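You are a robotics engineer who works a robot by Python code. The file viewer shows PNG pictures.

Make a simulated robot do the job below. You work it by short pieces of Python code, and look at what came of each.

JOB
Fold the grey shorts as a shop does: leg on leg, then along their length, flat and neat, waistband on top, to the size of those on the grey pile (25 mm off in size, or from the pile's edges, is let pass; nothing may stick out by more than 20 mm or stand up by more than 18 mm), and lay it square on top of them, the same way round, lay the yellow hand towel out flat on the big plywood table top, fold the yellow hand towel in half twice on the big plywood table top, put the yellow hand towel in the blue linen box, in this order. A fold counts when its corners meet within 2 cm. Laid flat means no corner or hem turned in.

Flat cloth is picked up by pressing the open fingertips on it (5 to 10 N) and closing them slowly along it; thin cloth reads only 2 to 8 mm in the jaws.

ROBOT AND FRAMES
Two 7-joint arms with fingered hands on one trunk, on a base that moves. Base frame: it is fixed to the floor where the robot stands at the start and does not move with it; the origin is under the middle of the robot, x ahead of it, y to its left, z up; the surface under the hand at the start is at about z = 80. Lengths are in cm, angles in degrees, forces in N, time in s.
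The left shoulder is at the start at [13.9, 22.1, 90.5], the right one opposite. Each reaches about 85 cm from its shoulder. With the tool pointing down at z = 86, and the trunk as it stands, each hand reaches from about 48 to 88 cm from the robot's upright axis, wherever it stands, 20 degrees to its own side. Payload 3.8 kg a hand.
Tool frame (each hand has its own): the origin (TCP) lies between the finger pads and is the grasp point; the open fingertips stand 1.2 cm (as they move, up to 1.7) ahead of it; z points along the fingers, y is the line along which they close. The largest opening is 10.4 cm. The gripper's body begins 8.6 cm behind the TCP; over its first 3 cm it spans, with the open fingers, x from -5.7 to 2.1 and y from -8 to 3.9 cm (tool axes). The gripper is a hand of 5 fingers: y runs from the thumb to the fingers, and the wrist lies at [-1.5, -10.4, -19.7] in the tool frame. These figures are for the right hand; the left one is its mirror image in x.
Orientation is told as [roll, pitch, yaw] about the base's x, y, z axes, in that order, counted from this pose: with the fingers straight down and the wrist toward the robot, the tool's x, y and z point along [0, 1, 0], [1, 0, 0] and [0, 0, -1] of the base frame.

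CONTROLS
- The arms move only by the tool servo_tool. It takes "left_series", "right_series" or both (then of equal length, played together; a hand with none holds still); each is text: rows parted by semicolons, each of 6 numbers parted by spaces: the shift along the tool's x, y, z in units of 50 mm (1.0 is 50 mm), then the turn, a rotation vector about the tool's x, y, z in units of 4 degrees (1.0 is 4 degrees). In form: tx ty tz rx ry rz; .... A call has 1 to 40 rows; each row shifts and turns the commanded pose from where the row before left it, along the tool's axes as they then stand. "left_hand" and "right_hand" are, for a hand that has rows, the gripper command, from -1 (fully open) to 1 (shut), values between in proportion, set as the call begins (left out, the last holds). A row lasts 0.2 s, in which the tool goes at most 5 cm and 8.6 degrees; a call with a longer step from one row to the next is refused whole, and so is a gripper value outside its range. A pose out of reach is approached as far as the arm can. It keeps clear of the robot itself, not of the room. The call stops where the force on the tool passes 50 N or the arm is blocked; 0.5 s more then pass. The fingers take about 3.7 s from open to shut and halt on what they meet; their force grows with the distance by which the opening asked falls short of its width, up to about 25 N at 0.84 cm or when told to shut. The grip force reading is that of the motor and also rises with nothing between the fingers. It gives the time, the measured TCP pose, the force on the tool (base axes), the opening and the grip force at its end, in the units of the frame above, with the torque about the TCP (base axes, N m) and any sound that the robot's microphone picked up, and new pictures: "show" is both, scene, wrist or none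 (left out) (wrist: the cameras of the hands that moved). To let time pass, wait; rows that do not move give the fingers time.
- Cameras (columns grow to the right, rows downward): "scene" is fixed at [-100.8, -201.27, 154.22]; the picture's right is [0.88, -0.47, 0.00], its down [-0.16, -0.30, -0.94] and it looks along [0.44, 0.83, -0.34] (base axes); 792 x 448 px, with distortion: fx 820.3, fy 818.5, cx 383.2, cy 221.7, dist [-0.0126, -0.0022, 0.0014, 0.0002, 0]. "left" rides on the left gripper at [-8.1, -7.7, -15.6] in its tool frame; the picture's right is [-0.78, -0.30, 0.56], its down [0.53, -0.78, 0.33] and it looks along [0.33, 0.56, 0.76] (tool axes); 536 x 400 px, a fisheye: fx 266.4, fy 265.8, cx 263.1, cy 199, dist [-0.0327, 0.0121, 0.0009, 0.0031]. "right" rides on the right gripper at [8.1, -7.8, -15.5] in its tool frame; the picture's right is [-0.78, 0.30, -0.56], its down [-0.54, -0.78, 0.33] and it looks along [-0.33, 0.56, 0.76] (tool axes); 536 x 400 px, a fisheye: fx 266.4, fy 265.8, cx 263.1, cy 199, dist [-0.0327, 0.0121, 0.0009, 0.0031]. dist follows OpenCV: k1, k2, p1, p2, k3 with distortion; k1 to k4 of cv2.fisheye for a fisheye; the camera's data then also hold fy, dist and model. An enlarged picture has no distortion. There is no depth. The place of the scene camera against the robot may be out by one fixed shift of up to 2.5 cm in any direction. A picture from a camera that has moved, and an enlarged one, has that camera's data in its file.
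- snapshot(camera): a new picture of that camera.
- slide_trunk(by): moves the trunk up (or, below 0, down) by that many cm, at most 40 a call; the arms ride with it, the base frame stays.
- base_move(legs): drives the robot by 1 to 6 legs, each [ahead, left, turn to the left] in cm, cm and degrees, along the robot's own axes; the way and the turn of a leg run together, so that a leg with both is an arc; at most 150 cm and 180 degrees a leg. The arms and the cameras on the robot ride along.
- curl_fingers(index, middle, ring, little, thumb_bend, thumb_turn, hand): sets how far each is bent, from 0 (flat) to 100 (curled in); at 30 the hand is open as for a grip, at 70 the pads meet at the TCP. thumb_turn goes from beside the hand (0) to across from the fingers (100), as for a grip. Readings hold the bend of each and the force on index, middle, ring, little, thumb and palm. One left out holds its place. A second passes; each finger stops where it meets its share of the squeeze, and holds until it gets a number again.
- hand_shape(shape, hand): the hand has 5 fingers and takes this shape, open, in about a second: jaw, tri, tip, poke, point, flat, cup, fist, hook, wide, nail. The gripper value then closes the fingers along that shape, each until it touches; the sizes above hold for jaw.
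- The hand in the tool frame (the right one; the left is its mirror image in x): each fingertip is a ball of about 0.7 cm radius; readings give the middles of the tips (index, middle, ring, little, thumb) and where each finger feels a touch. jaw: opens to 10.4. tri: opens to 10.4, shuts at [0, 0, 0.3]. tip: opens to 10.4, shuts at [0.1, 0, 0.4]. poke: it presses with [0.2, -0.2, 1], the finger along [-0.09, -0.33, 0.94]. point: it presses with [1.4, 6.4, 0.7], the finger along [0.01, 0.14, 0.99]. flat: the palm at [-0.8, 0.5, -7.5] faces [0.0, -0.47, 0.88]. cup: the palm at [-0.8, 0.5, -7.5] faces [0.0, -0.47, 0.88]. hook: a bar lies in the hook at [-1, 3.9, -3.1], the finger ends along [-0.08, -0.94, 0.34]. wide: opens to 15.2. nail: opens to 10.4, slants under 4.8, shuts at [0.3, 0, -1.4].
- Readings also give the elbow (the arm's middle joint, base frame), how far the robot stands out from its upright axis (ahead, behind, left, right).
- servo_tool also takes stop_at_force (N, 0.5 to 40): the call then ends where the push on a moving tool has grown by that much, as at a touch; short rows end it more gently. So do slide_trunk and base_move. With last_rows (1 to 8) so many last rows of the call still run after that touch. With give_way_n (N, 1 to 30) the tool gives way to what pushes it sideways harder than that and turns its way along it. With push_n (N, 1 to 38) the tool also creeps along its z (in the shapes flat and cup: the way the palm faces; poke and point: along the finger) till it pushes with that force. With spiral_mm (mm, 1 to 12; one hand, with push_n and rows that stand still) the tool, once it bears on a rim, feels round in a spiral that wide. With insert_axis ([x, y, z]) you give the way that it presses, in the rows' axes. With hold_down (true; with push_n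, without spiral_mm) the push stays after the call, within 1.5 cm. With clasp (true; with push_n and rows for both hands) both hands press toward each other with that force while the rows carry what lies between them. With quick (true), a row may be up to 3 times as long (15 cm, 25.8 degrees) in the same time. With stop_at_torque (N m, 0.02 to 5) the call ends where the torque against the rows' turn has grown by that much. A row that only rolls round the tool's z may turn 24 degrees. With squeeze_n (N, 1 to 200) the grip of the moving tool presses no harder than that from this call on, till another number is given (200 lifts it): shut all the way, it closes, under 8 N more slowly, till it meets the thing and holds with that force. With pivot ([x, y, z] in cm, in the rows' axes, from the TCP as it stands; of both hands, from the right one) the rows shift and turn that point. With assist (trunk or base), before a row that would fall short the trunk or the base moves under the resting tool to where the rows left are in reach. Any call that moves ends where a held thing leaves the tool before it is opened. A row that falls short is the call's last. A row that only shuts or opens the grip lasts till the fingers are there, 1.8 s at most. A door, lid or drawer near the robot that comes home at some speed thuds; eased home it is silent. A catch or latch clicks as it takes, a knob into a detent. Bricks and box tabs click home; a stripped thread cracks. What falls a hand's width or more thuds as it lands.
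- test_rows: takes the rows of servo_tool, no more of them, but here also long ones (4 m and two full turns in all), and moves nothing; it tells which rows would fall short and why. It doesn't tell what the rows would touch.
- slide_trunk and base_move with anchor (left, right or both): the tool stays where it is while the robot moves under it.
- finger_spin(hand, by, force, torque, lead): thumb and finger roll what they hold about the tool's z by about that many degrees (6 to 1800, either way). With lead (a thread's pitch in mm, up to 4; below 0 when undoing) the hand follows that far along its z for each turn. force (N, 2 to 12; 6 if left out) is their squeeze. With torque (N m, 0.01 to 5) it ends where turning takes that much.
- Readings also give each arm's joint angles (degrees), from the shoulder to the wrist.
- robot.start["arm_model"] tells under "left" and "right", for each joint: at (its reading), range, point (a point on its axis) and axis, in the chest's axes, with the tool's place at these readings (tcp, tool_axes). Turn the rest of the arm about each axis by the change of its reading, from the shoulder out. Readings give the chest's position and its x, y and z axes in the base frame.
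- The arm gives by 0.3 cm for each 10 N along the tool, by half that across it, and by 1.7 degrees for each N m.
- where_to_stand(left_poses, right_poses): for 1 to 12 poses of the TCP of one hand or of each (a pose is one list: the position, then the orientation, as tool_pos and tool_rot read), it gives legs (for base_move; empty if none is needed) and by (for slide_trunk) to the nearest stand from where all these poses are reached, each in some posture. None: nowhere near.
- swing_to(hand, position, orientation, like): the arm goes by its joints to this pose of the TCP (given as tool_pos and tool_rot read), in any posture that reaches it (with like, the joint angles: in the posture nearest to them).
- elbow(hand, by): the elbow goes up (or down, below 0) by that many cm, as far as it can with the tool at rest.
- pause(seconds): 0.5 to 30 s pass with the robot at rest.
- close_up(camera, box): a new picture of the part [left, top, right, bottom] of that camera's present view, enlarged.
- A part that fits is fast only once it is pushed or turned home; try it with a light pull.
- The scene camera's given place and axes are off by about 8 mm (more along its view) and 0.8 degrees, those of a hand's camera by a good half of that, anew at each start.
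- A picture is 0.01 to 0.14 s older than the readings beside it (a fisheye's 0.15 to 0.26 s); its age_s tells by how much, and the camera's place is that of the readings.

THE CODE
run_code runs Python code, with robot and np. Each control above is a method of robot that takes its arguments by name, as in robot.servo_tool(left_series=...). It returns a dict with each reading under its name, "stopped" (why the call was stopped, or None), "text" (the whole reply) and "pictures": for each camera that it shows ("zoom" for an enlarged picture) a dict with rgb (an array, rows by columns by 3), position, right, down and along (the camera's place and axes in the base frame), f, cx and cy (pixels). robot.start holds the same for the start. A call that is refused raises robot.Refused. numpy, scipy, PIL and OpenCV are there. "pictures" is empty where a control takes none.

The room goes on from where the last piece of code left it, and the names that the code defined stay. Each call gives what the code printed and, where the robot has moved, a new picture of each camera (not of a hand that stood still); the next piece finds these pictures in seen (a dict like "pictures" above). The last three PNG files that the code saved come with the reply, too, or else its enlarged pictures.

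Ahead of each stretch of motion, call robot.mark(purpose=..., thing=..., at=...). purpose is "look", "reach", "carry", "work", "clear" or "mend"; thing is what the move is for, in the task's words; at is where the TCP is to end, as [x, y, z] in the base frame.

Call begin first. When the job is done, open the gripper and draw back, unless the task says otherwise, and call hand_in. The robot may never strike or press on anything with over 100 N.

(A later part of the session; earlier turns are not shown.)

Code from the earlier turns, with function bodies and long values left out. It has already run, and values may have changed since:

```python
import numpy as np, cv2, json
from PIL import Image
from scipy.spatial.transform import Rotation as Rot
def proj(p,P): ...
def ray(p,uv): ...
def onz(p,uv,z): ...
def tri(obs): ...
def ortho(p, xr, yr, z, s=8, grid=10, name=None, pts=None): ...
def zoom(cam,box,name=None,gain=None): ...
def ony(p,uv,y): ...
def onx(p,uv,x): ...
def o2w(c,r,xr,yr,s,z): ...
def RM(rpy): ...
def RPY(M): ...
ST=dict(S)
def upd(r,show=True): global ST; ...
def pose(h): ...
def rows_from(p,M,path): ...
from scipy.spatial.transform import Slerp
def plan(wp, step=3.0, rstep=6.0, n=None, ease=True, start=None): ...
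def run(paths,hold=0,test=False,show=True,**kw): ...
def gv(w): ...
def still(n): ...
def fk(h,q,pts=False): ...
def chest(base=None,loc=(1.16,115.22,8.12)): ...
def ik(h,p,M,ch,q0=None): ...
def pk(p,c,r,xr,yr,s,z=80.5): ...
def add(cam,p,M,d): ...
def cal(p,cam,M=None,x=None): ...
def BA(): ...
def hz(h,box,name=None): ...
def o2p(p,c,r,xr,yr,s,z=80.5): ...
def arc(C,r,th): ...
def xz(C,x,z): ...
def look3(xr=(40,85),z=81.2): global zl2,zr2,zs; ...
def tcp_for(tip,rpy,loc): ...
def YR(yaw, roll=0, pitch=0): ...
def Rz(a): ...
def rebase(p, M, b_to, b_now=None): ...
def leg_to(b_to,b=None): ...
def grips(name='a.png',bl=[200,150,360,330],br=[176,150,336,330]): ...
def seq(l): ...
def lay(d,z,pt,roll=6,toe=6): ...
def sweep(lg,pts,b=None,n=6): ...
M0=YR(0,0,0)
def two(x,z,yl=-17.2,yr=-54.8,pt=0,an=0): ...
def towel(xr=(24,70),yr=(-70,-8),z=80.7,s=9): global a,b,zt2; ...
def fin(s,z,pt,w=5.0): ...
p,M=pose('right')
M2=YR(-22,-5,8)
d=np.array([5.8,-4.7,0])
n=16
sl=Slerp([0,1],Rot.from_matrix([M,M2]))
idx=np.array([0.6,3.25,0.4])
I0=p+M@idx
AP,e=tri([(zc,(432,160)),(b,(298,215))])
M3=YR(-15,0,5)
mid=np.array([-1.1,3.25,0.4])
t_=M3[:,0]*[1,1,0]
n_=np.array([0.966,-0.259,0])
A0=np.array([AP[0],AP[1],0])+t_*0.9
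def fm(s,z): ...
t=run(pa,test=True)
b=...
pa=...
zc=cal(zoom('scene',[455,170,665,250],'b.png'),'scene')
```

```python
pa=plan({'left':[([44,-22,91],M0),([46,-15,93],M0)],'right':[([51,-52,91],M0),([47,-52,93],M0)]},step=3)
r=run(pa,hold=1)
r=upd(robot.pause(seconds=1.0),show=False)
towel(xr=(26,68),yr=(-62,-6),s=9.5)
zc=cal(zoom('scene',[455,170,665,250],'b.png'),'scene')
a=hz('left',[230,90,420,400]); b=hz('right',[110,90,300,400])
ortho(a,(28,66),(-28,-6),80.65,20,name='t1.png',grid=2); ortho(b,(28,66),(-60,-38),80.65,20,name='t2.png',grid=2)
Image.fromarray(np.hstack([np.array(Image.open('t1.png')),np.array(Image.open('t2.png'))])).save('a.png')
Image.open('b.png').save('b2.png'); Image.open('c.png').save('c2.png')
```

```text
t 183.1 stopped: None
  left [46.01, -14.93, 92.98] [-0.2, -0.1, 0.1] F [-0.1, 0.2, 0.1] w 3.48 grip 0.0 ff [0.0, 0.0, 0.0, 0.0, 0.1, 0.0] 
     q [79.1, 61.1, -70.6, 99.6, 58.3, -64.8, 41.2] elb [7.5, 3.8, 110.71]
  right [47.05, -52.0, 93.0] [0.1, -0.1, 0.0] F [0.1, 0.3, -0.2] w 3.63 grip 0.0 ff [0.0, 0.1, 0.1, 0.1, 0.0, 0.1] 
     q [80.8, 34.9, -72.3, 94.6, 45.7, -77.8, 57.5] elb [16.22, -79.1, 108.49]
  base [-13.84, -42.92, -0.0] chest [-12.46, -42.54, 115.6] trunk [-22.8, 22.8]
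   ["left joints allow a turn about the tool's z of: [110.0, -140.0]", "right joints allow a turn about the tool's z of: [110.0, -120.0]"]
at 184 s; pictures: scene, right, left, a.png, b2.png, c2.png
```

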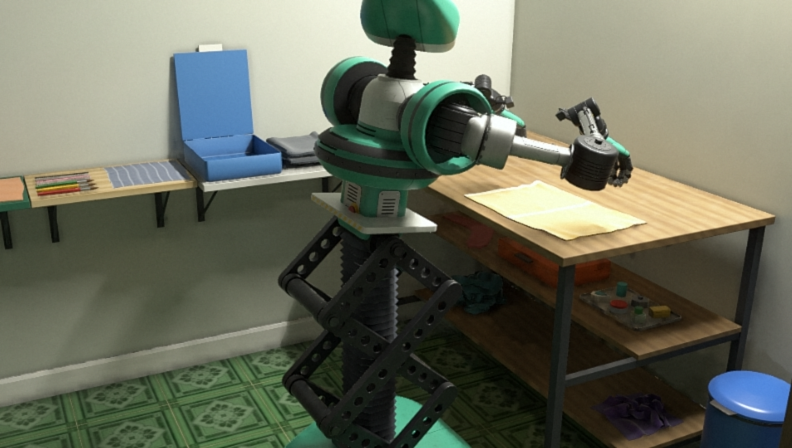

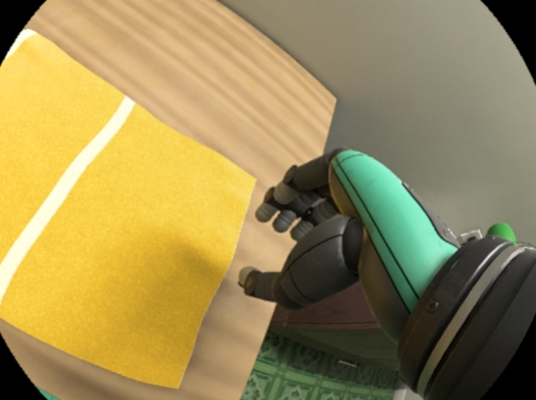

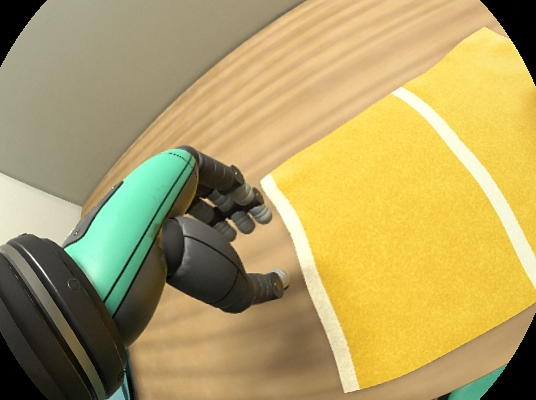

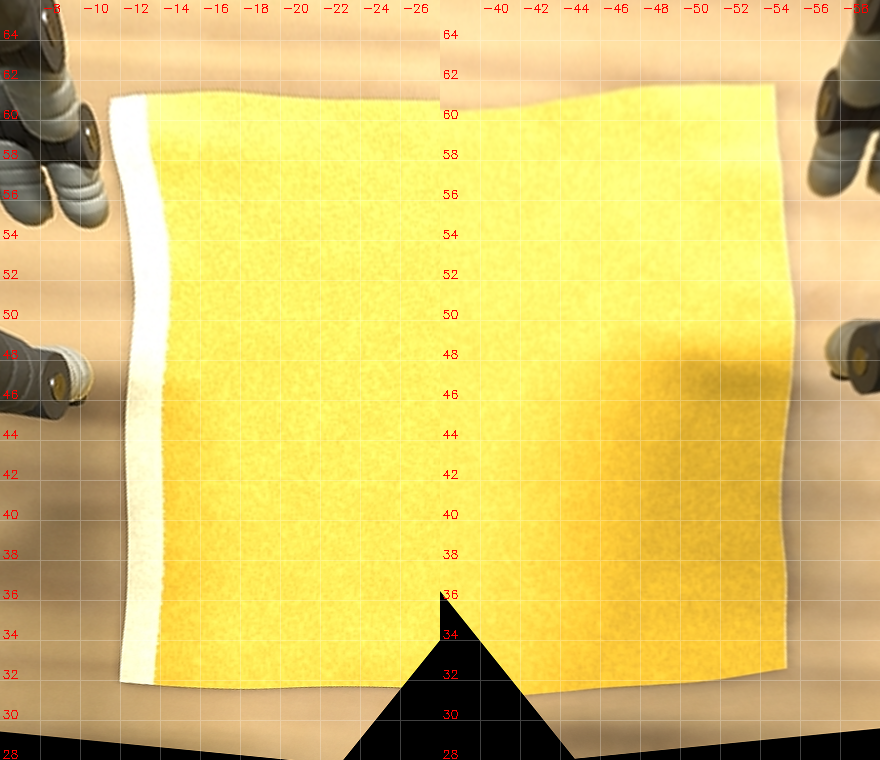

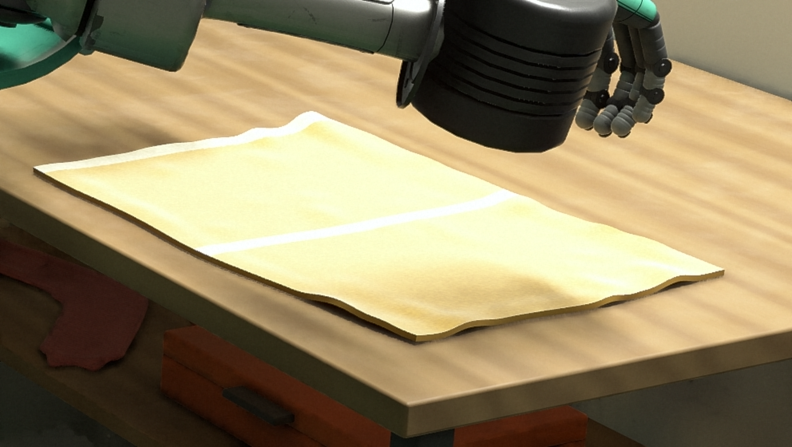

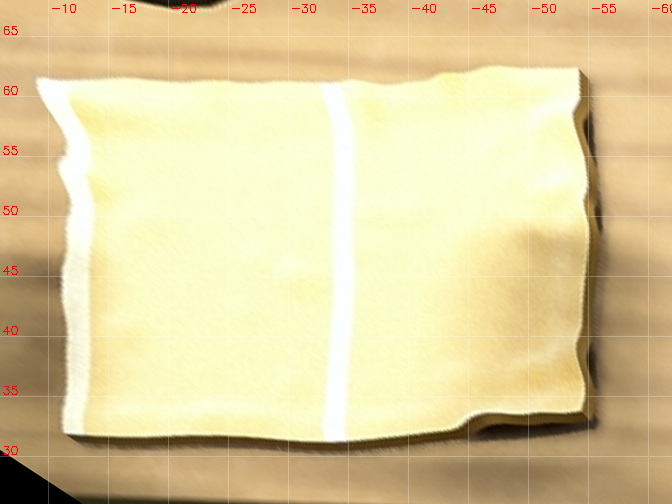

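```python
a2=hz('left',[245,155,305,225]); b2=hz('right',[5,15,60,65])
Image.fromarray(np.clip((np.hstack([a2['rgb'],b2['rgb']]).astype(float)-120)*1.9,0,255).astype(np.uint8)).save('a.png')
zd=cal(zoom('scene',[510,170,565,200],'b.png',(120,255)),'scene')
```

```text
at 184 s; pictures: a.png, b.png
```

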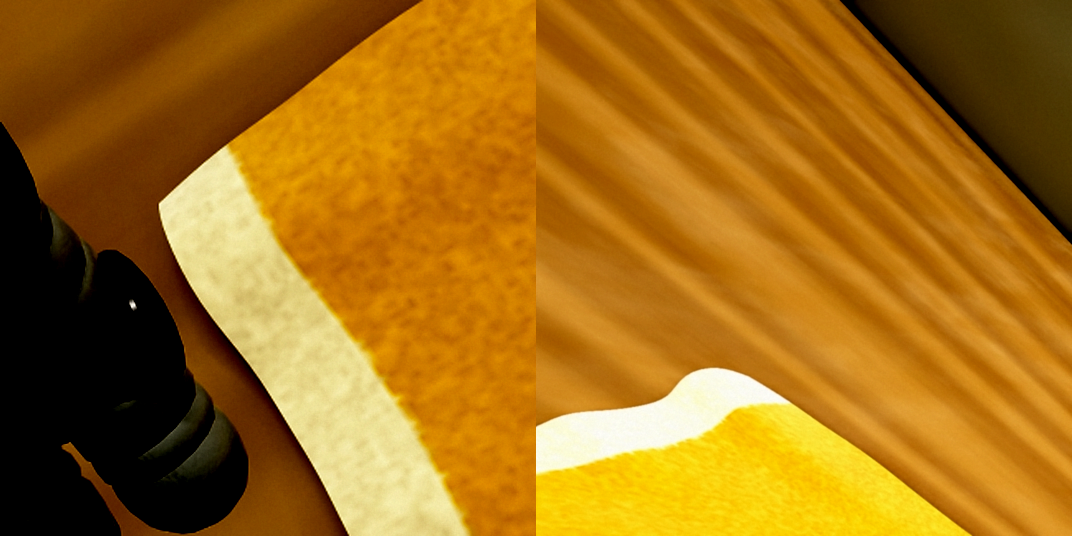

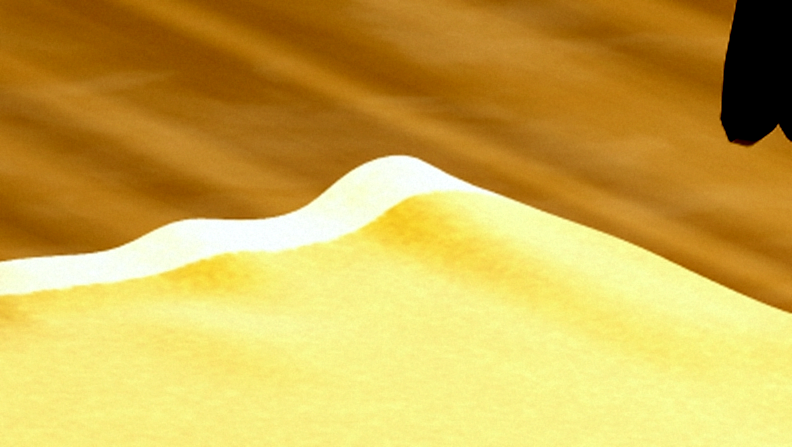

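```python
robot.mark(purpose='reach',thing='yellow hand towel',at=[47.35,-52,81.6])
M1=YR(0.9,0,0)
pa=plan({'left':[([46.8,-15.4,82.1],M1)],'right':[([47.35,-52.0,81.75],M1)]},step=2.4)
r=run(pa,show=False)
r=upd(robot.servo_tool(left_series=still(5),right_series=still(5),push_n=7))
print(r['left_fingertips'],r['right_fingertips'])
r=upd(robot.servo_tool(left_series=still(4),right_series=still(4),left_hand=1,right_hand=1,push_n=7))
print(r['left_fingertips'],r['right_fingertips'])
grips(); zc=cal(zoom('scene',[455,170,665,250],'b.png'),'scene')
```

```text
t 187.3 stopped: None
  left [46.74, -15.42, 81.88] [0.0, 0.0, 0.5] F [-0.2, 0.6, 6.1] w 3.6 grip 0.0 ff [0.0, 0.0, 0.0, 0.1, 0.0, 0.1] 
     q [70.7, 56.4, -76.2, 92.3, 48.8, -53.1, 46.2] elb [8.3, 2.3, 107.2]
  right [47.32, -51.99, 81.46] [0.1, -0.2, 1.0] F [0.1, -0.9, 7.5] w 3.6 grip 0.1 ff [0.1, 0.0, 0.0, 0.1, 0.1, 0.0] 
     q [71.6, 33.1, -77.7, 88.0, 36.8, -65.3, 60.1] elb [15.1, -78.21, 104.1]
  base [-13.84, -42.92, -0.0] chest [-12.57, -42.58, 115.57] trunk [-22.8, 22.8]
   ["left joints allow a turn about the tool's z of: [100.0, -120.0]", "right joints allow a turn about the tool's z of: [100.0, -100.0]"]
[[-0.59, 2.43, 0.44], [1.17, 2.56, 0.41], [2.69, 2.49, 0.05], [4.12, 2.67, -1.23], [-0.02, -2.64, 0.34]] [[0.55, 2.49, 0.49], [-1.03, 2.43, 0.47], [-2.87, 2.53, 0.0], [-4.32, 2.83, -1.12], [-0.04, -2.46, 0.22]]
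t 190.2 stopped: None
  left [46.67, -15.5, 81.95] [-0.1, 0.0, 0.5] F [-0.2, -0.5, 6.6] w 0.0 grip 25.1 ff [0.1, 0.0, 0.0, 0.1, 0.0, 0.0] 
     q [70.6, 56.5, -76.1, 92.4, 48.9, -53.2, 46.2] elb [8.3, 2.3, 107.2]
  right [47.18, -51.95, 81.53] [0.2, 0.0, 1.1] F [-1.6, 0.5, 6.7] w 0.0 grip 25.0 ff [0.1, 0.2, 0.0, 0.0, 0.1, 0.0] 
     q [71.7, 33.2, -77.6, 88.2, 37.0, -65.5, 60.0] elb [15.1, -78.21, 104.1]
  base [-13.84, -42.91, -0.0] chest [-12.59, -42.58, 115.56] trunk [-22.8, 22.8]
   ["left joints allow a turn about the tool's z of: [100.0, -120.0]", "right joints allow a turn about the tool's z of: [100.0, -100.0]"]
[[-0.73, 0.56, 0.49], [1.22, 0.54, 0.34], [2.71, 0.08, -0.02], [4.3, 0.14, -1.22], [0.15, -0.79, 0.39]] [[0.83, 0.49, 0.5], [-1.05, 0.41, 0.38], [-2.74, 0.01, 0.02], [-4.26, 0.07, -1.27], [0.04, -0.9, 0.31]]
at 190 s; pictures: scene, right, left, a.png, b.png
```

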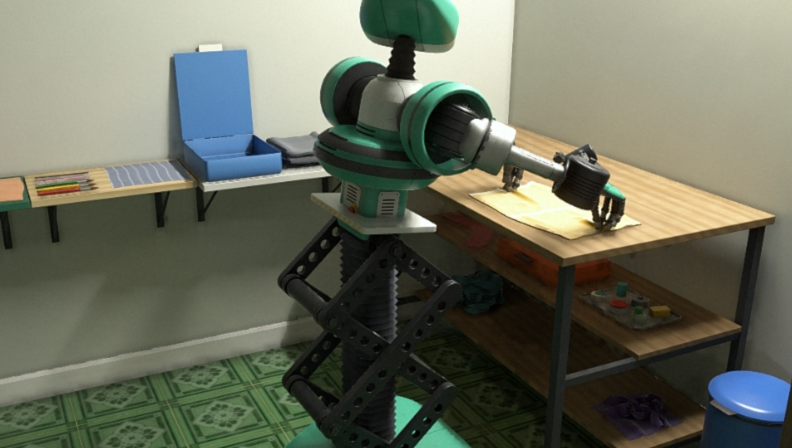

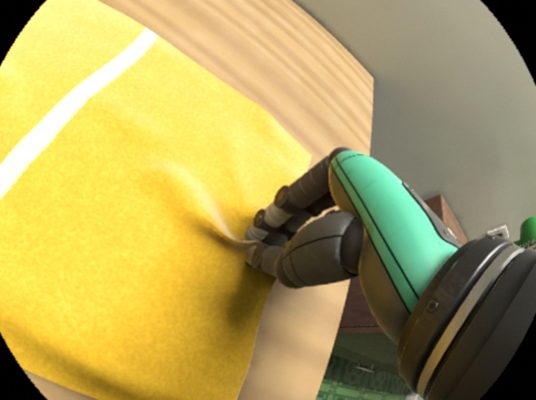

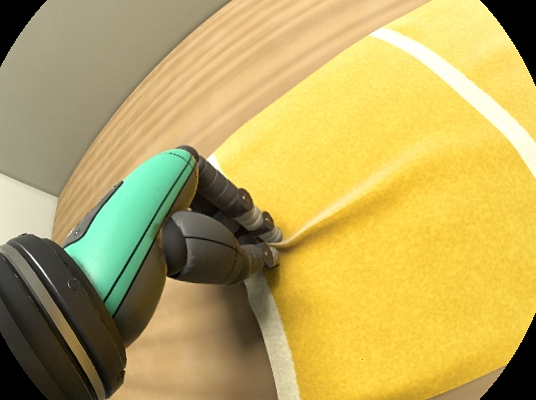

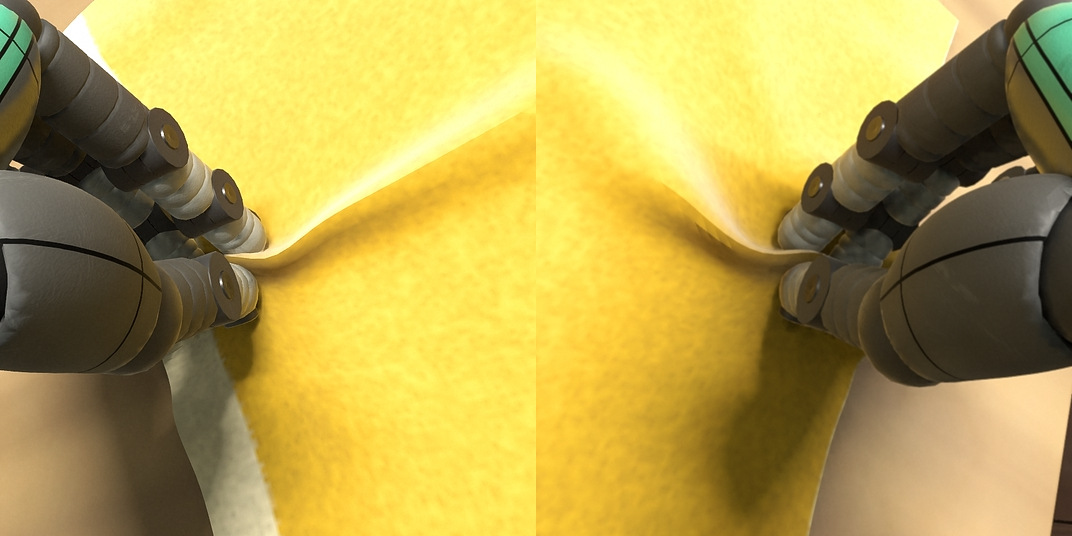

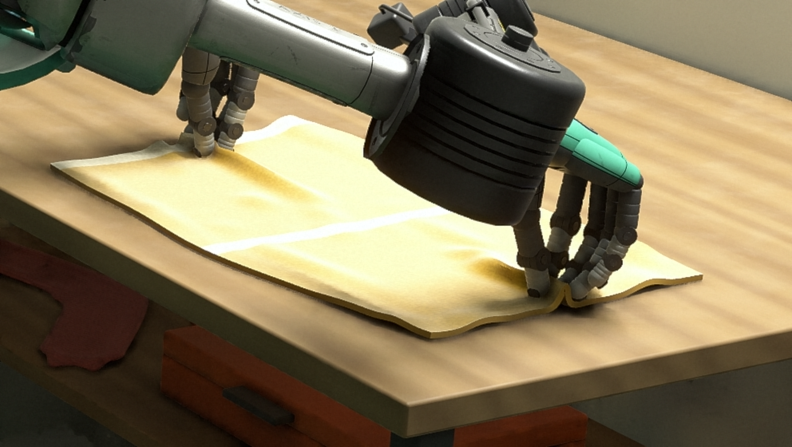

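```python
robot.mark(purpose='work',thing='yellow hand towel',at=[32.5,-64,82.4])
def tw(x,z,dy=-12.0,pt=0,sp=0.3):
    return {'left':(np.array([x,-15.5+dy+sp,z+0.22]),YR(0,0,pt)),'right':(np.array([x,-52.0+dy-sp,z-0.22]),YR(0,0,pt))}
pa=plan(seq([tw(47,90,0,0,0.15),tw(47.5,97,-2.5,-4),tw(53,97,-12,-22)]),step=2.2)
t=run(pa,test=True)
if 'fall short' not in t['text']:
    r=run(pa,hold=2)
    zc=cal(zoom('scene',[490,120,720,250],'b.png'),'scene')
    a=hz('left',[230,150,420,400]); b=hz('right',[110,150,300,400])
    Image.fromarray(np.hstack([a['rgb'],b['rgb']])).save('a.png')
```

```text
every row is in reach
left fingertips at the last pose, as now bent (base frame): [[53.8, -27.8, 96.4], [53.8, -26.0, 96.4], [53.1, -24.4, 96.7], [52.9, -22.8, 97.9], [52.6, -27.0, 96.0]]
right fingertips at the last pose, as now bent (base frame): [[53.7, -63.5, 96.1], [53.6, -65.3, 96.2], [53.0, -67.1, 96.4], [52.6, -68.6, 97.7], [52.4, -64.3, 95.7]]
t 194.6 stopped: None
  left [53.13, -27.06, 96.7] [0.0, -21.7, 0.4] F [-0.3, -1.1, -0.2] w 0.0 grip 24.8 ff [0.0, 0.0, 0.1, 0.0, 0.0, 0.0] 
     q [79.7, 44.7, -73.2, 98.5, 28.0, -61.6, 62.7] elb [13.41, -1.89, 108.7]
  right [53.1, -64.34, 96.4] [-0.4, -22.0, 0.0] F [0.1, 1.7, 0.0] w 0.0 grip 25.6 ff [0.0, 0.0, 0.0, 0.0, 0.0, 0.0] 
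     q [75.7, 52.7, -68.8, 99.4, 31.1, -55.5, 56.7] elb [10.29, -86.2, 108.49]
  base [-13.84, -42.92, -0.0] chest [-12.42, -42.54, 115.53] trunk [-22.8, 22.8]
   ["left joints allow a turn about the tool's z of: [130.0, -130.0]", "right joints allow a turn about the tool's z of: [150.0, -130.0]"]
at 195 s; pictures: scene, right, left, b.png, a.png
```

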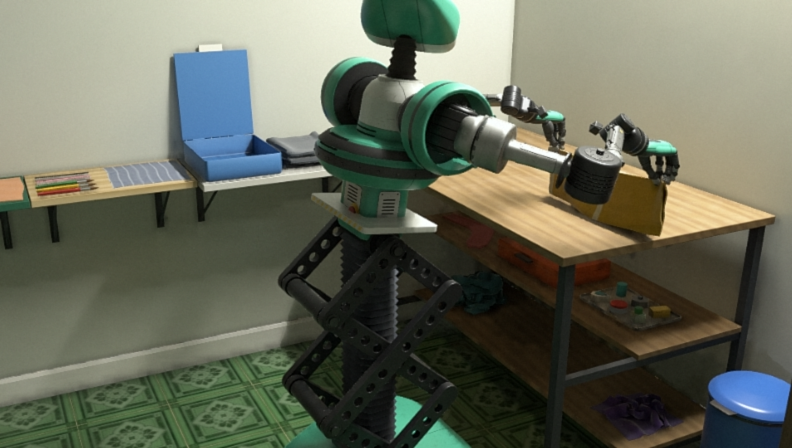

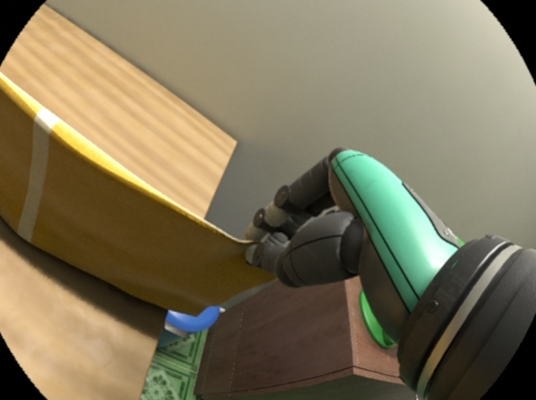

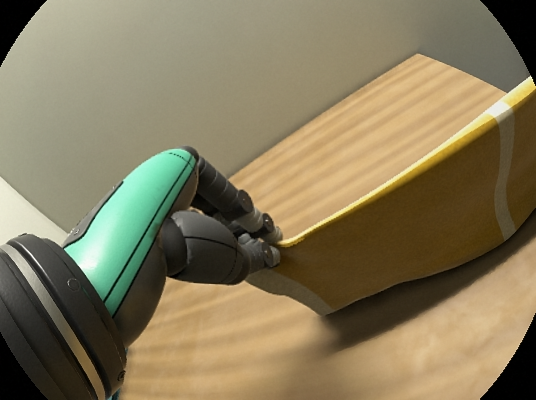

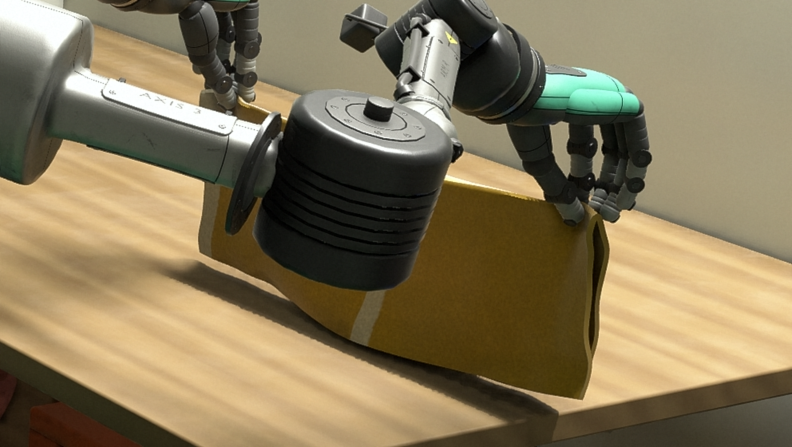

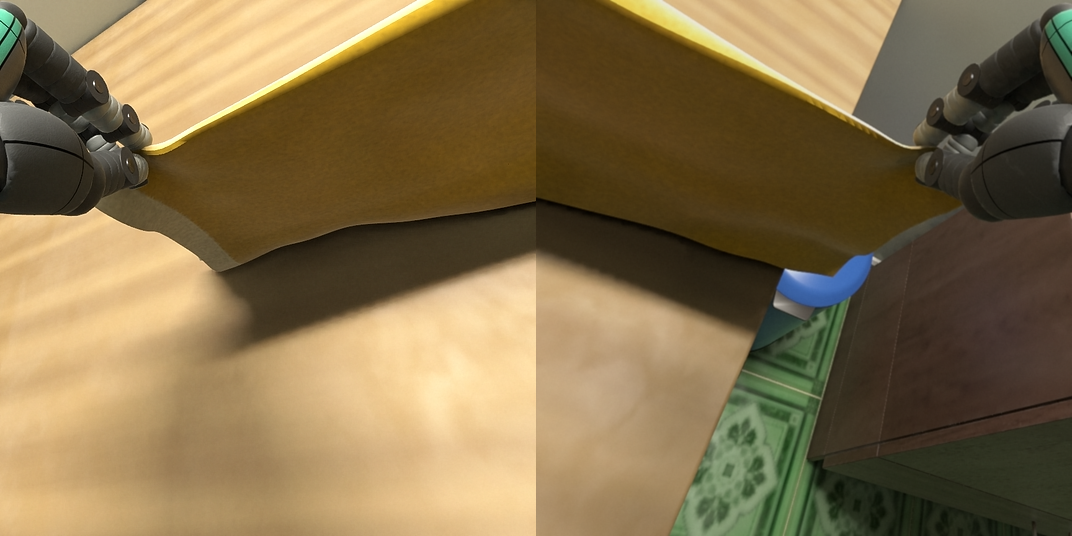

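```python
Rs=cal(seen['right'],'right'); Rprev=Rs
print('cabinet foot',onz(Rs,(195,395),0),onz(Rs,(221,312),0))
print('cabinet top corner at heights',[onz(Rs,(352,375),z) for z in(60,70,80)])
pa=plan(seq([tw(51,94,-12,-25),tw(46,91.3,-12,-31),tw(39.5,86,-12,-42),tw(35,83.4,-12,-48),tw(32.5,82.7,-12,-50)]),step=1.8,rstep=4)
t=run(pa,test=True)
if 'fall short' not in t['text']:
    r=run(pa,hold=1)
    zc=cal(zoom('scene',[490,170,690,275],'b.png'),'scene')
```

```text
cabinet foot [  55.99 -107.87    0.  ] [ 101.68 -113.35   -0.  ]
cabinet top corner at heights [array([  60.75, -131.04,   60.  ]), array([  56.4 , -115.51,   70.  ]), array([ 52.06, -99.98,  80.  ])]
every row is in reach
left fingertips at the last pose, as now bent (base frame): [[33.3, -27.8, 82.9], [33.3, -26.0, 82.9], [32.6, -24.4, 82.8], [31.8, -22.8, 83.8], [32.4, -27.0, 82.0]]
right fingertips at the last pose, as now bent (base frame): [[33.1, -63.5, 82.6], [33.1, -65.3, 82.5], [32.4, -67.1, 82.5], [31.5, -68.6, 83.4], [32.2, -64.3, 81.7]]
t 199.0 stopped: None
  left [32.56, -27.12, 82.8] [0.4, -49.8, -0.3] F [-0.1, -0.1, -0.1] w 0.0 grip 24.9 ff [0.0, 0.0, 0.0, 0.1, 0.0, 0.1] 
     q [42.2, 59.2, -89.2, 125.3, -54.4, -75.2, 108.7] elb [1.39, 3.09, 100.6]
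  right [32.43, -64.29, 82.54] [0.0, -49.6, -0.1] F [0.3, 0.5, 0.1] w 0.0 grip 24.9 ff [0.0, 0.1, 0.0, 0.1, 0.1, 0.1] 
     q [31.5, 69.9, -78.1, 125.9, -58.5, -66.7, 116.3] elb [-2.78, -91.1, 103.61]
  base [-13.84, -42.91, -0.0] chest [-12.45, -42.55, 115.54] trunk [-22.8, 22.8]
   ["left joints allow a turn about the tool's z of: [80.0, -170.0]", "right joints allow a turn about the tool's z of: [180.0, -70.0]"]
at 199 s; pictures: scene, right, left, b.png
```

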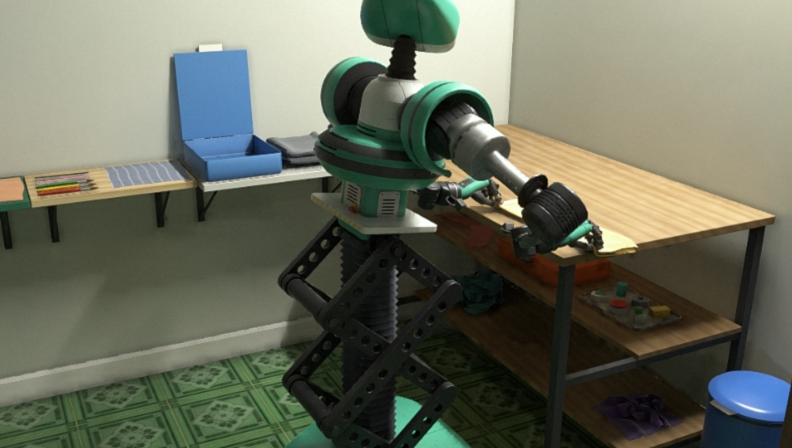

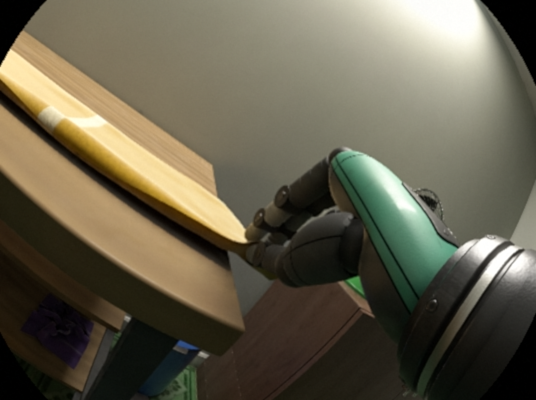

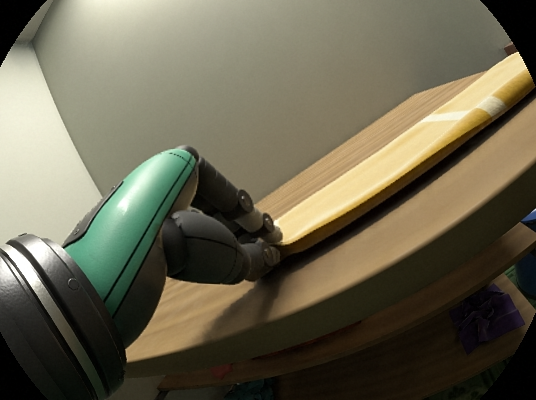

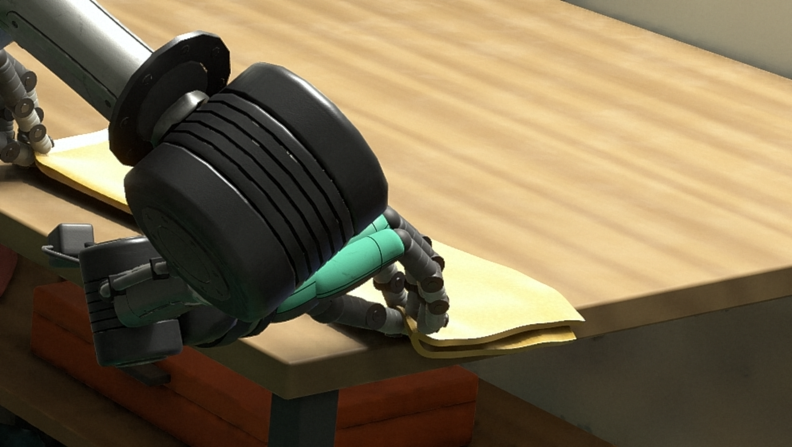

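```python
robot.mark(purpose='clear',thing='yellow hand towel',at=[38,-66,92])
pa=seq([tw(32.55,82.7+0.2*i,-12,-50) for i in range(1,6)])
r=run(pa,left_hand=gv(2.8),right_hand=gv(2.8),show=False); print(r['stopped'])
w=seq([tw(30.3,83.7,-12,-50),tw(29,85,-12,-49),tw(31,89.5,-12,-43)])
w['left'].append(([38,-17,94],YR(0,0,-15))); w['right'].append(([38,-68,92],YR(22,0,-30)))
pa=plan(w,step=2.3,rstep=5)
t=run(pa,test=True)
if 'fall short' not in t['text']:
    r=run(pa,hold=1)
    towel(xr=(24,54),yr=(-72,-18),z=81.0,s=10)
    zc=cal(zoom('scene',[490,180,660,270],'b.png'),'scene')
    Image.open('a.png').save('a2.png')
```

```text
None
every row is in reach
left fingertips at the last pose, as now bent (base frame): [[40.1, -17.7, 94.1], [40.1, -16.0, 94.1], [40.1, -14.4, 94.5], [39.9, -12.8, 95.7], [35.9, -17.1, 93.1]]
right fingertips at the last pose, as now bent (base frame): [[39.5, -66.7, 92.8], [40.1, -68.3, 92.8], [40.7, -69.8, 93.1], [40.8, -71.5, 94.3], [36.3, -68.7, 90.7]]
t 204.1 stopped: None
  left [37.96, -17.07, 93.91] [-0.1, -15.0, -0.3] F [-0.2, -0.1, 0.1] w 2.94 grip 0.1 ff [0.0, 0.1, 0.0, 0.0, 0.0, 0.1] 
     q [66.7, 78.5, -66.6, 129.3, 36.0, -57.9, 63.7] elb [-0.71, 7.6, 111.71]
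  right [37.91, -67.94, 92.03] [-0.5, -30.1, 22.3] F [-0.2, 0.3, -0.1] w 2.76 grip 0.1 ff [0.0, 0.0, 0.0, 0.0, 0.0, 0.0] 
     q [49.8, 88.7, -62.6, 126.0, 12.9, -17.4, 69.0] elb [-5.31, -93.8, 113.61]
  base [-13.84, -42.91, -0.0] chest [-12.47, -42.55, 115.64] trunk [-22.8, 22.8]
   ["left joints allow a turn about the tool's z of: [220.0, -110.0]", "right joints allow a turn about the tool's z of: [140.0, 0.0]"]
at 204 s; pictures: scene, right, left, c.png, b.png, a2.png
```

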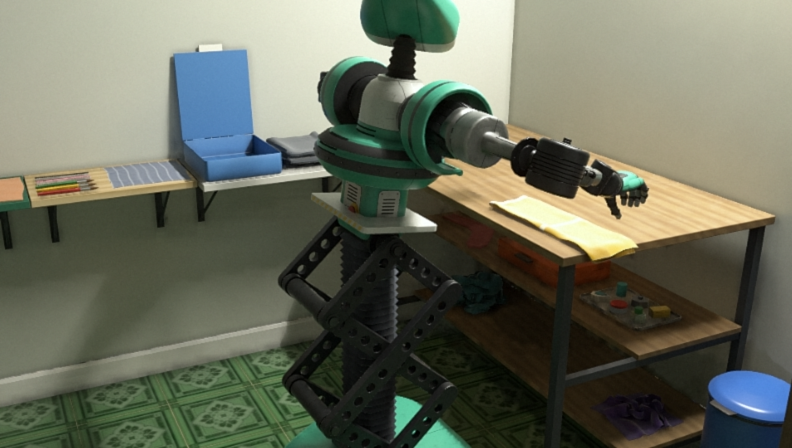

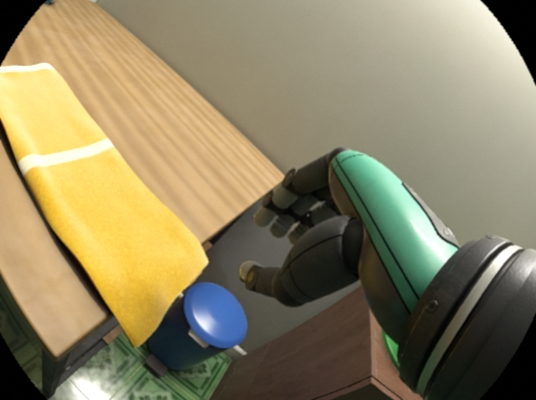

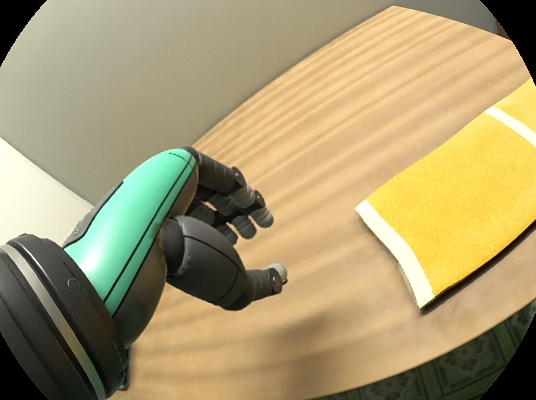

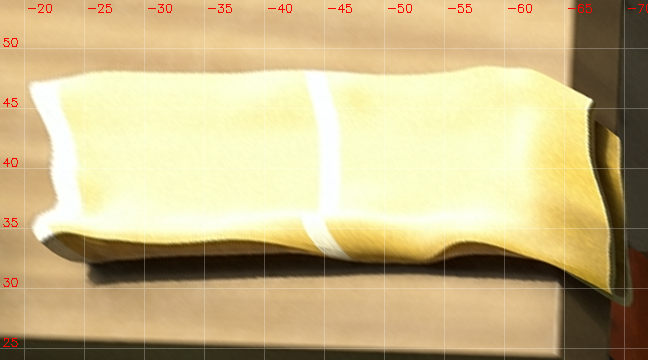

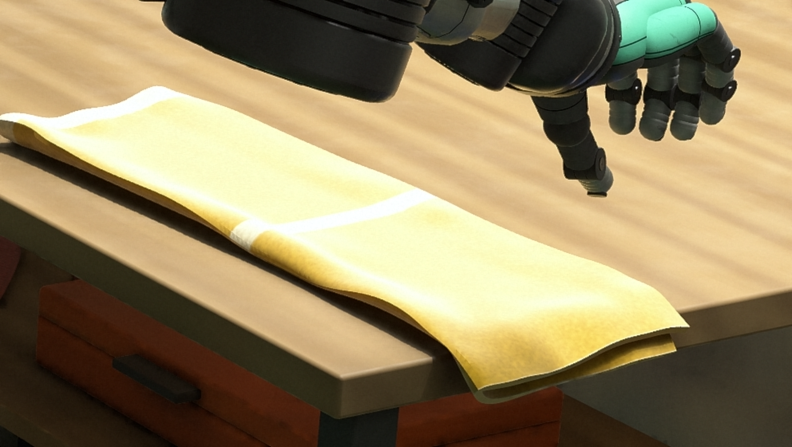

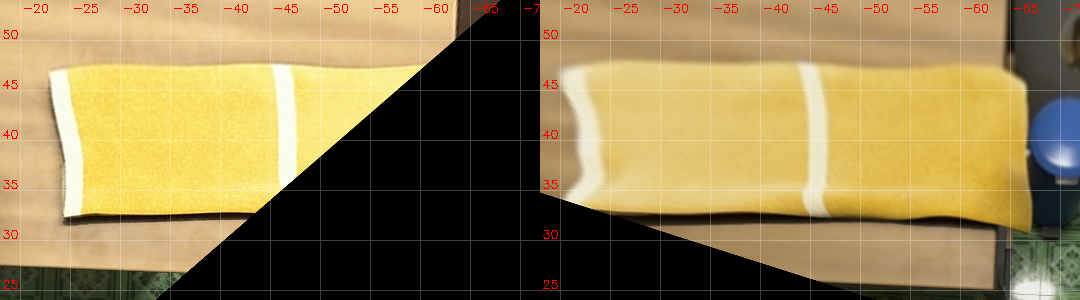

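```python
Rs=cal(seen['right'],'right'); Ls=cal(seen['left'],'left')
print('top corner',tri([(zc,(688,326)),(Rs,(207,263))])); print('fold corner',tri([(zc,(478,392)),(Rs,(138,347))]))
print('B',tri([(zc,(152,87)),(Ls,(356,208))]),'left fold corner',tri([(zc,(0,118)),(Ls,(421,308))]))
print('mid end',onx(zc,(600,352),40),onx(zc,(600,366),40))
def Rx(a): return Rot.from_euler('x',a,degrees=True).as_matrix()
HP=np.array([[0.6,1.2,0.4],[-2.8,1,0],[-4.3,1,-1.2],[1,4,-3],[-4.8,4,-4.5],[1.5,4.2,-8],[-5.5,4,-9],[0,-1.6,0.3],[0,-6,-6],[8.1,-7.8,-15.5],[-1.5,-10.4,-19.7]])
def flip_path(yaw,pt,phi):
    M=YR(yaw,0,pt)
    return [(np.array(p,float),Rx(-f)@M) for p,f in(([39.8,-65.5,80.3],0),([39.8,-60,89],phi*0.2),([39.8,-45,100],phi*0.55),([39.8,-35,92],phi*0.8),([39.8,-26,83.5],phi))]
rng=np.random.default_rng(0)
for yaw,pt,phi in((45,-65,100),(60,-62,100),(75,-60,95)):
    fp=flip_path(yaw,pt,phi); print('yaw',yaw,'exit dir',fp[-1][1]@(fp[0][1].T@[0,1,0]),'low pts',np.round((fp[-1][1]@HP.T)[2],1))
    for b in([-13.84,-42.9,0],[-6,-40,0],[-5,-33,0],[-3,-28,0]):
        ch=chest(b)
        for q0 in([50,70,-70,90,100,-60,-40],[50,70,-70,90,-20,60,90]):
            q=q0; out=[]
            for p,M in fp:
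                o=ik('right',p,M,ch,q); q=o[0]; out.append(o[1])
                if len(out)==1: qs=q
            print('  ',b,out,qs,q)
```

```text
top corner (array([ 46.24, -66.58,  80.48]), [0.23, 0.23])
fold corner (array([ 31.46, -67.07,  79.86]), [0.07, 0.07])
B (array([ 45.12, -22.97,  82.16]), [0.55, 0.55]) left fold corner (array([ 31.91, -24.49,  82.25]), [0.08, 0.08])
mid end [ 40.   -66.79  80.37] [ 40.   -66.9   79.62]
yaw 45 exit dir [ 0.   -0.17 -0.98] low pts [-1.2  1.5  3.2 -0.8  4.   1.5  7.   0.6  6.1  6.5 16.7]
   [-13.84, -42.9, 0] [0.0, 0.0, 0.0, 0.0, 0.0] [   8.   17.   11.   78.  125.  -62. -107.] [ 65. -13. -78.  67.  11. -78. -20.]
   [-13.84, -42.9, 0] [0.0, 0.0, 0.0, 0.0, 0.0] [ 16.  50. -34.  78.   7.  49.  40.] [ 74. -12. -89.  67.  23. -76. -12.]
   [-6, -40, 0] [0.0, 0.0, 0.0, 0.0, 0.0] [  -5.   15.   20.   89.  126.  -67. -105.] [ 52.  -6. -76.  90.  -0. -91. -21.]
   [-6, -40, 0] [0.0, 0.0, 0.0, 0.0, 0.0] [  9.  67. -45.  89.  31.  57.  23.] [ 69.  -4. -90.  90.  17. -89.  -6.]
   [-5, -33, 0] [0.0, 0.0, 0.0, 0.0, 0.0] [  -3.   20.   26.   80.  128.  -76. -104.] [ 41.   4. -68. 106.  -7. -93. -30.]
   [-5, -33, 0] [0.0, 0.0, 0.0, 0.0, 0.0] [ 15.  72. -54.  80.  34.  68.  27.] [ 68.  10. -89. 106.  16. -91.  -6.]
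   [-3, -28, 0] [0.0, 0.0, 1.11, 0.0, 0.0] [  -2.   24.   31.   74.  130.  -83. -104.] [ 32.  11. -63. 117. -11. -93. -36.]
   [-3, -28, 0] [0.0, 0.0, 1.1, 0.0, 9.49] [ 16.  75. -58.  74.  35.  77.  30.] [-66. 147.  56. 133.  34. -61.  20.]
yaw 60 exit dir [ 0.   -0.17 -0.98] low pts [-1.2  0.8  2.4 -0.7  3.2  2.3  6.5  0.7  7.4 10.7 19.7]
   [-13.84, -42.9, 0] [0.0, 0.0, 0.0, 0.0, 0.0] [  19.   26.    1.   64.  128.  -75. -105.] [ 78. -20. -84.  50.  39. -78. -22.]
   [-13.84, -42.9, 0] [0.0, 0.0, 0.0, 0.0, 0.0] [ 34.  51. -50.  64.   0.  64.  52.] [  82.  -20.  -90.   50. -134.   76.  161.]
   [-6, -40, 0] [0.0, 0.0, 0.0, 0.0, 0.0] [   3.   27.   12.   79.  129.  -78. -103.] [ 75.  -8. -87.  79.  37. -89.  -9.]
   [-6, -40, 0] [0.0, 0.0, 0.0, 0.0, 0.0] [ 22.  65. -52.  79.  13.  65.  42.] [  74.   -8.  -86.   79. -144.   90.  171.]
   [-5, -33, 0] [0.0, 0.0, 0.0, 0.0, 0.0] [   6.   32.   15.   68.  132.  -87. -104.] [ 72.   6. -85.  97.  35. -93.  -8.]
   [-5, -33, 0] [0.0, 0.0, 0.0, 0.0, 0.0] [ 24.  67. -53.  68.  13.  77.  45.] [  70.    6.  -84.   97. -147.   94.  170.]
   [-3, -28, 0] [0.0, 0.0, 0.0, 0.0, 0.0] [   7.   36.   17.   60.  135.  -94. -105.] [ 68.  16. -83. 109.  32. -96.  -9.]
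   [-3, -28, 0] [0.0, 0.0, 0.0, 0.0, 9.74] [ 23.  68. -53.  60.  13.  85.  46.] [-66. 147.  61. 127.  55. -59.  10.]
yaw 75 exit dir [ 0.   -0.09 -1.  ] low pts [-1.1  0.2  1.5 -0.1  2.6  3.6  6.3  0.7  8.1 14.5 21.7]
   [-13.84, -42.9, 0] [0.0, 0.0, 0.0, 0.0, 0.7] [  37.   29.  -13.   43.  131.  -91. -108.] [ 86. -23. -90.  37.  67. -74. -29.]
   [-13.84, -42.9, 0] [0.0, 0.0, 0.0, 0.0, 0.7] [ 49.  42. -59.  43.  -9.  84.  60.] [  86.  -23.  -90.   37. -113.   74.  151.]
   [-6, -40, 0] [0.0, 0.0, 0.0, 0.0, 0.0] [  16.   35.   -3.   65.  134.  -89. -104.] [ 82.  -8. -88.  71.  59. -84. -12.]
   [-6, -40, 0] [0.0, 0.0, 0.0, 0.0, 0.0] [ 35.  58. -57.  65.  -2.  80.  54.] [  83.   -8.  -90.   71. -119.   83.  169.]
   [-5, -33, 0] [0.0, 0.0, 0.0, 0.0, 0.0] [  22.   40.   -4.   51.  137.  -99. -108.] [ 80.   6. -87.  89.  58. -87.  -9.]
   [-5, -33, 0] [0.0, 0.0, 0.0, 0.0, 0.0] [ 38.  58. -58.  51.  -2.  92.  55.] [  81.    6.  -88.   89. -122.   86.  171.]
   [-3, -28, 0] [0.0, 0.0, 0.0, 0.0, 0.0] [  26.   44.   -6.   40.  138. -108. -111.] [ 77.  17. -85. 102.  56. -89.  -8.]
   [-3, -28, 0] [0.0, 0.0, 0.0, 0.0, 0.0] [ 39.  57. -58.  40.  -3. 102.  56.] [  76.   16.  -84.  102. -125.   90.  172.]
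at 204 s; pictures: none, as the robot has not moved
```

```python
MG=YR(55,0,-64); fw=np.array([np.cos(np.radians(55)),np.sin(np.radians(55)),0])
G=np.array([39.0,-64.9,80.1]); PHI=112
def flipw(phi=PHI):
    out=[]
    for y,z,f,x,rz in((-63.5,85,0.08,39,0),(-57.5,94,0.25,39,0),(-46.3,99.3,0.5,39.1,1),(-36,92,0.78,39.2,3),(-26.6,83.9,1.0,39.3,4)):
        out.append((np.array([x,y,z]),Rz(rz)@Rx(-phi*f)@MG))
    return out
app={'right':[(G-fw*8+[0,0,6],YR(42,0,-50)),(G-fw*5.5,MG)],'left':[([39,-9,95],YR(0,0,-8)),([40,-3,95],YR(0,0,0))]}
pa=plan(app,step=2.6,rstep=5.5)
pb=plan({'right':[(G,MG)]+flipw()},step=3.5,rstep=7.5,start={'right':pa['right'][-1]},ease=False)
full={'right':pa['right']+pb['right'],'left':pa['left']+[pa['left'][-1]]*len(pb['right'])}; print(len(pa['right']),len(full['right']))
t=run(full,test=True)
print(np.round((flipw()[-1][1]@HP.T).T,1))
```

```text
11 29
every row is in reach
left fingertips at the last pose, as now bent (base frame): [[42.0, -3.6, 94.7], [42.0, -1.9, 94.7], [42.1, -0.3, 95.1], [42.2, 1.3, 96.3], [37.7, -3.0, 94.8]]
right fingertips at the last pose, as now bent (base frame): [[39.4, -25.5, 82.1], [40.7, -25.0, 83.1], [41.9, -24.4, 84.0], [42.5, -23.0, 85.4], [39.0, -28.4, 85.4]]
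[[ -0.    0.4  -1.3]
 [  2.4   1.5   0.8]
 [  3.    2.7   2.2]
 [ -1.7   4.5  -1.7]
 [  2.1   7.1   2.2]
 [ -4.8   7.8   0.5]
 [  0.2  10.2   4.9]
 [ -0.2  -1.3   0.9]
 [ -4.6  -0.4   7.1]
 [-16.8   2.2   9. ]
 [-12.    5.7  18. ]]
at 204 s; pictures: scene
```

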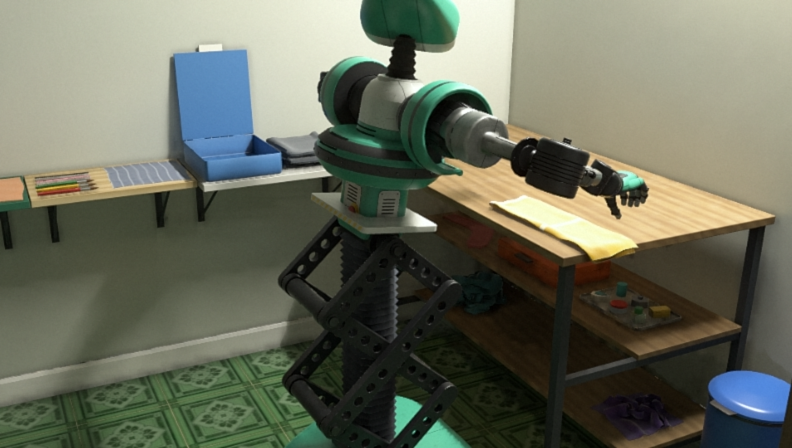

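```python
robot.mark(purpose='reach',thing='yellow hand towel',at=list(map(float,G)))
r=run(pa,right_hand=gv(4.6),hold=1)
b=hz('right',[150,140,340,340],'a.png'); zc=cal(zoom('scene',[560,200,680,280],'b.png'),'scene')
p,M=pose('right'); print([np.round(p+M@np.array(t_),1) for t_ in ST['right_fingertips']])
```

```text
t 208.9 stopped: None
  left [39.83, -2.98, 95.05] [0.1, -0.2, 0.1] F [0.1, 0.2, 0.1] w 2.94 grip 0.1 ff [0.0, 0.1, 0.0, 0.0, 0.1, 0.0] 
     q [110.4, 84.9, -96.6, 107.6, 76.2, -59.5, 26.7] elb [-2.01, 8.4, 112.67]
  right [35.78, -70.74, 81.43] [-26.9, -58.7, 67.8] F [0.3, 0.2, 0.2] w 4.44 grip 0.1 ff [0.1, 0.0, 0.0, 0.0, 0.0, 0.1] 
     q [-67.6, 142.8, -8.5, 92.8, -83.3, -98.4, 173.6] elb [15.6, -82.69, 114.19]
  base [-13.84, -42.91, -0.0] chest [-11.47, -42.54, 112.67] trunk [-20.1, 25.6]
   ["left joints allow a turn about the tool's z of: [150.0, -170.0]", "right joints allow a turn about the tool's z of: [0.0, -200.0]"]
[array([ 36.3, -68.6,  83.7]), array([ 37.4, -69.8,  84. ]), array([ 38.3, -71.1,  84.6]), array([ 38.4, -72.8,  85.7]), array([ 35.3, -72. ,  78.7])]
at 209 s; pictures: scene, right, left, a.png, b.png
```

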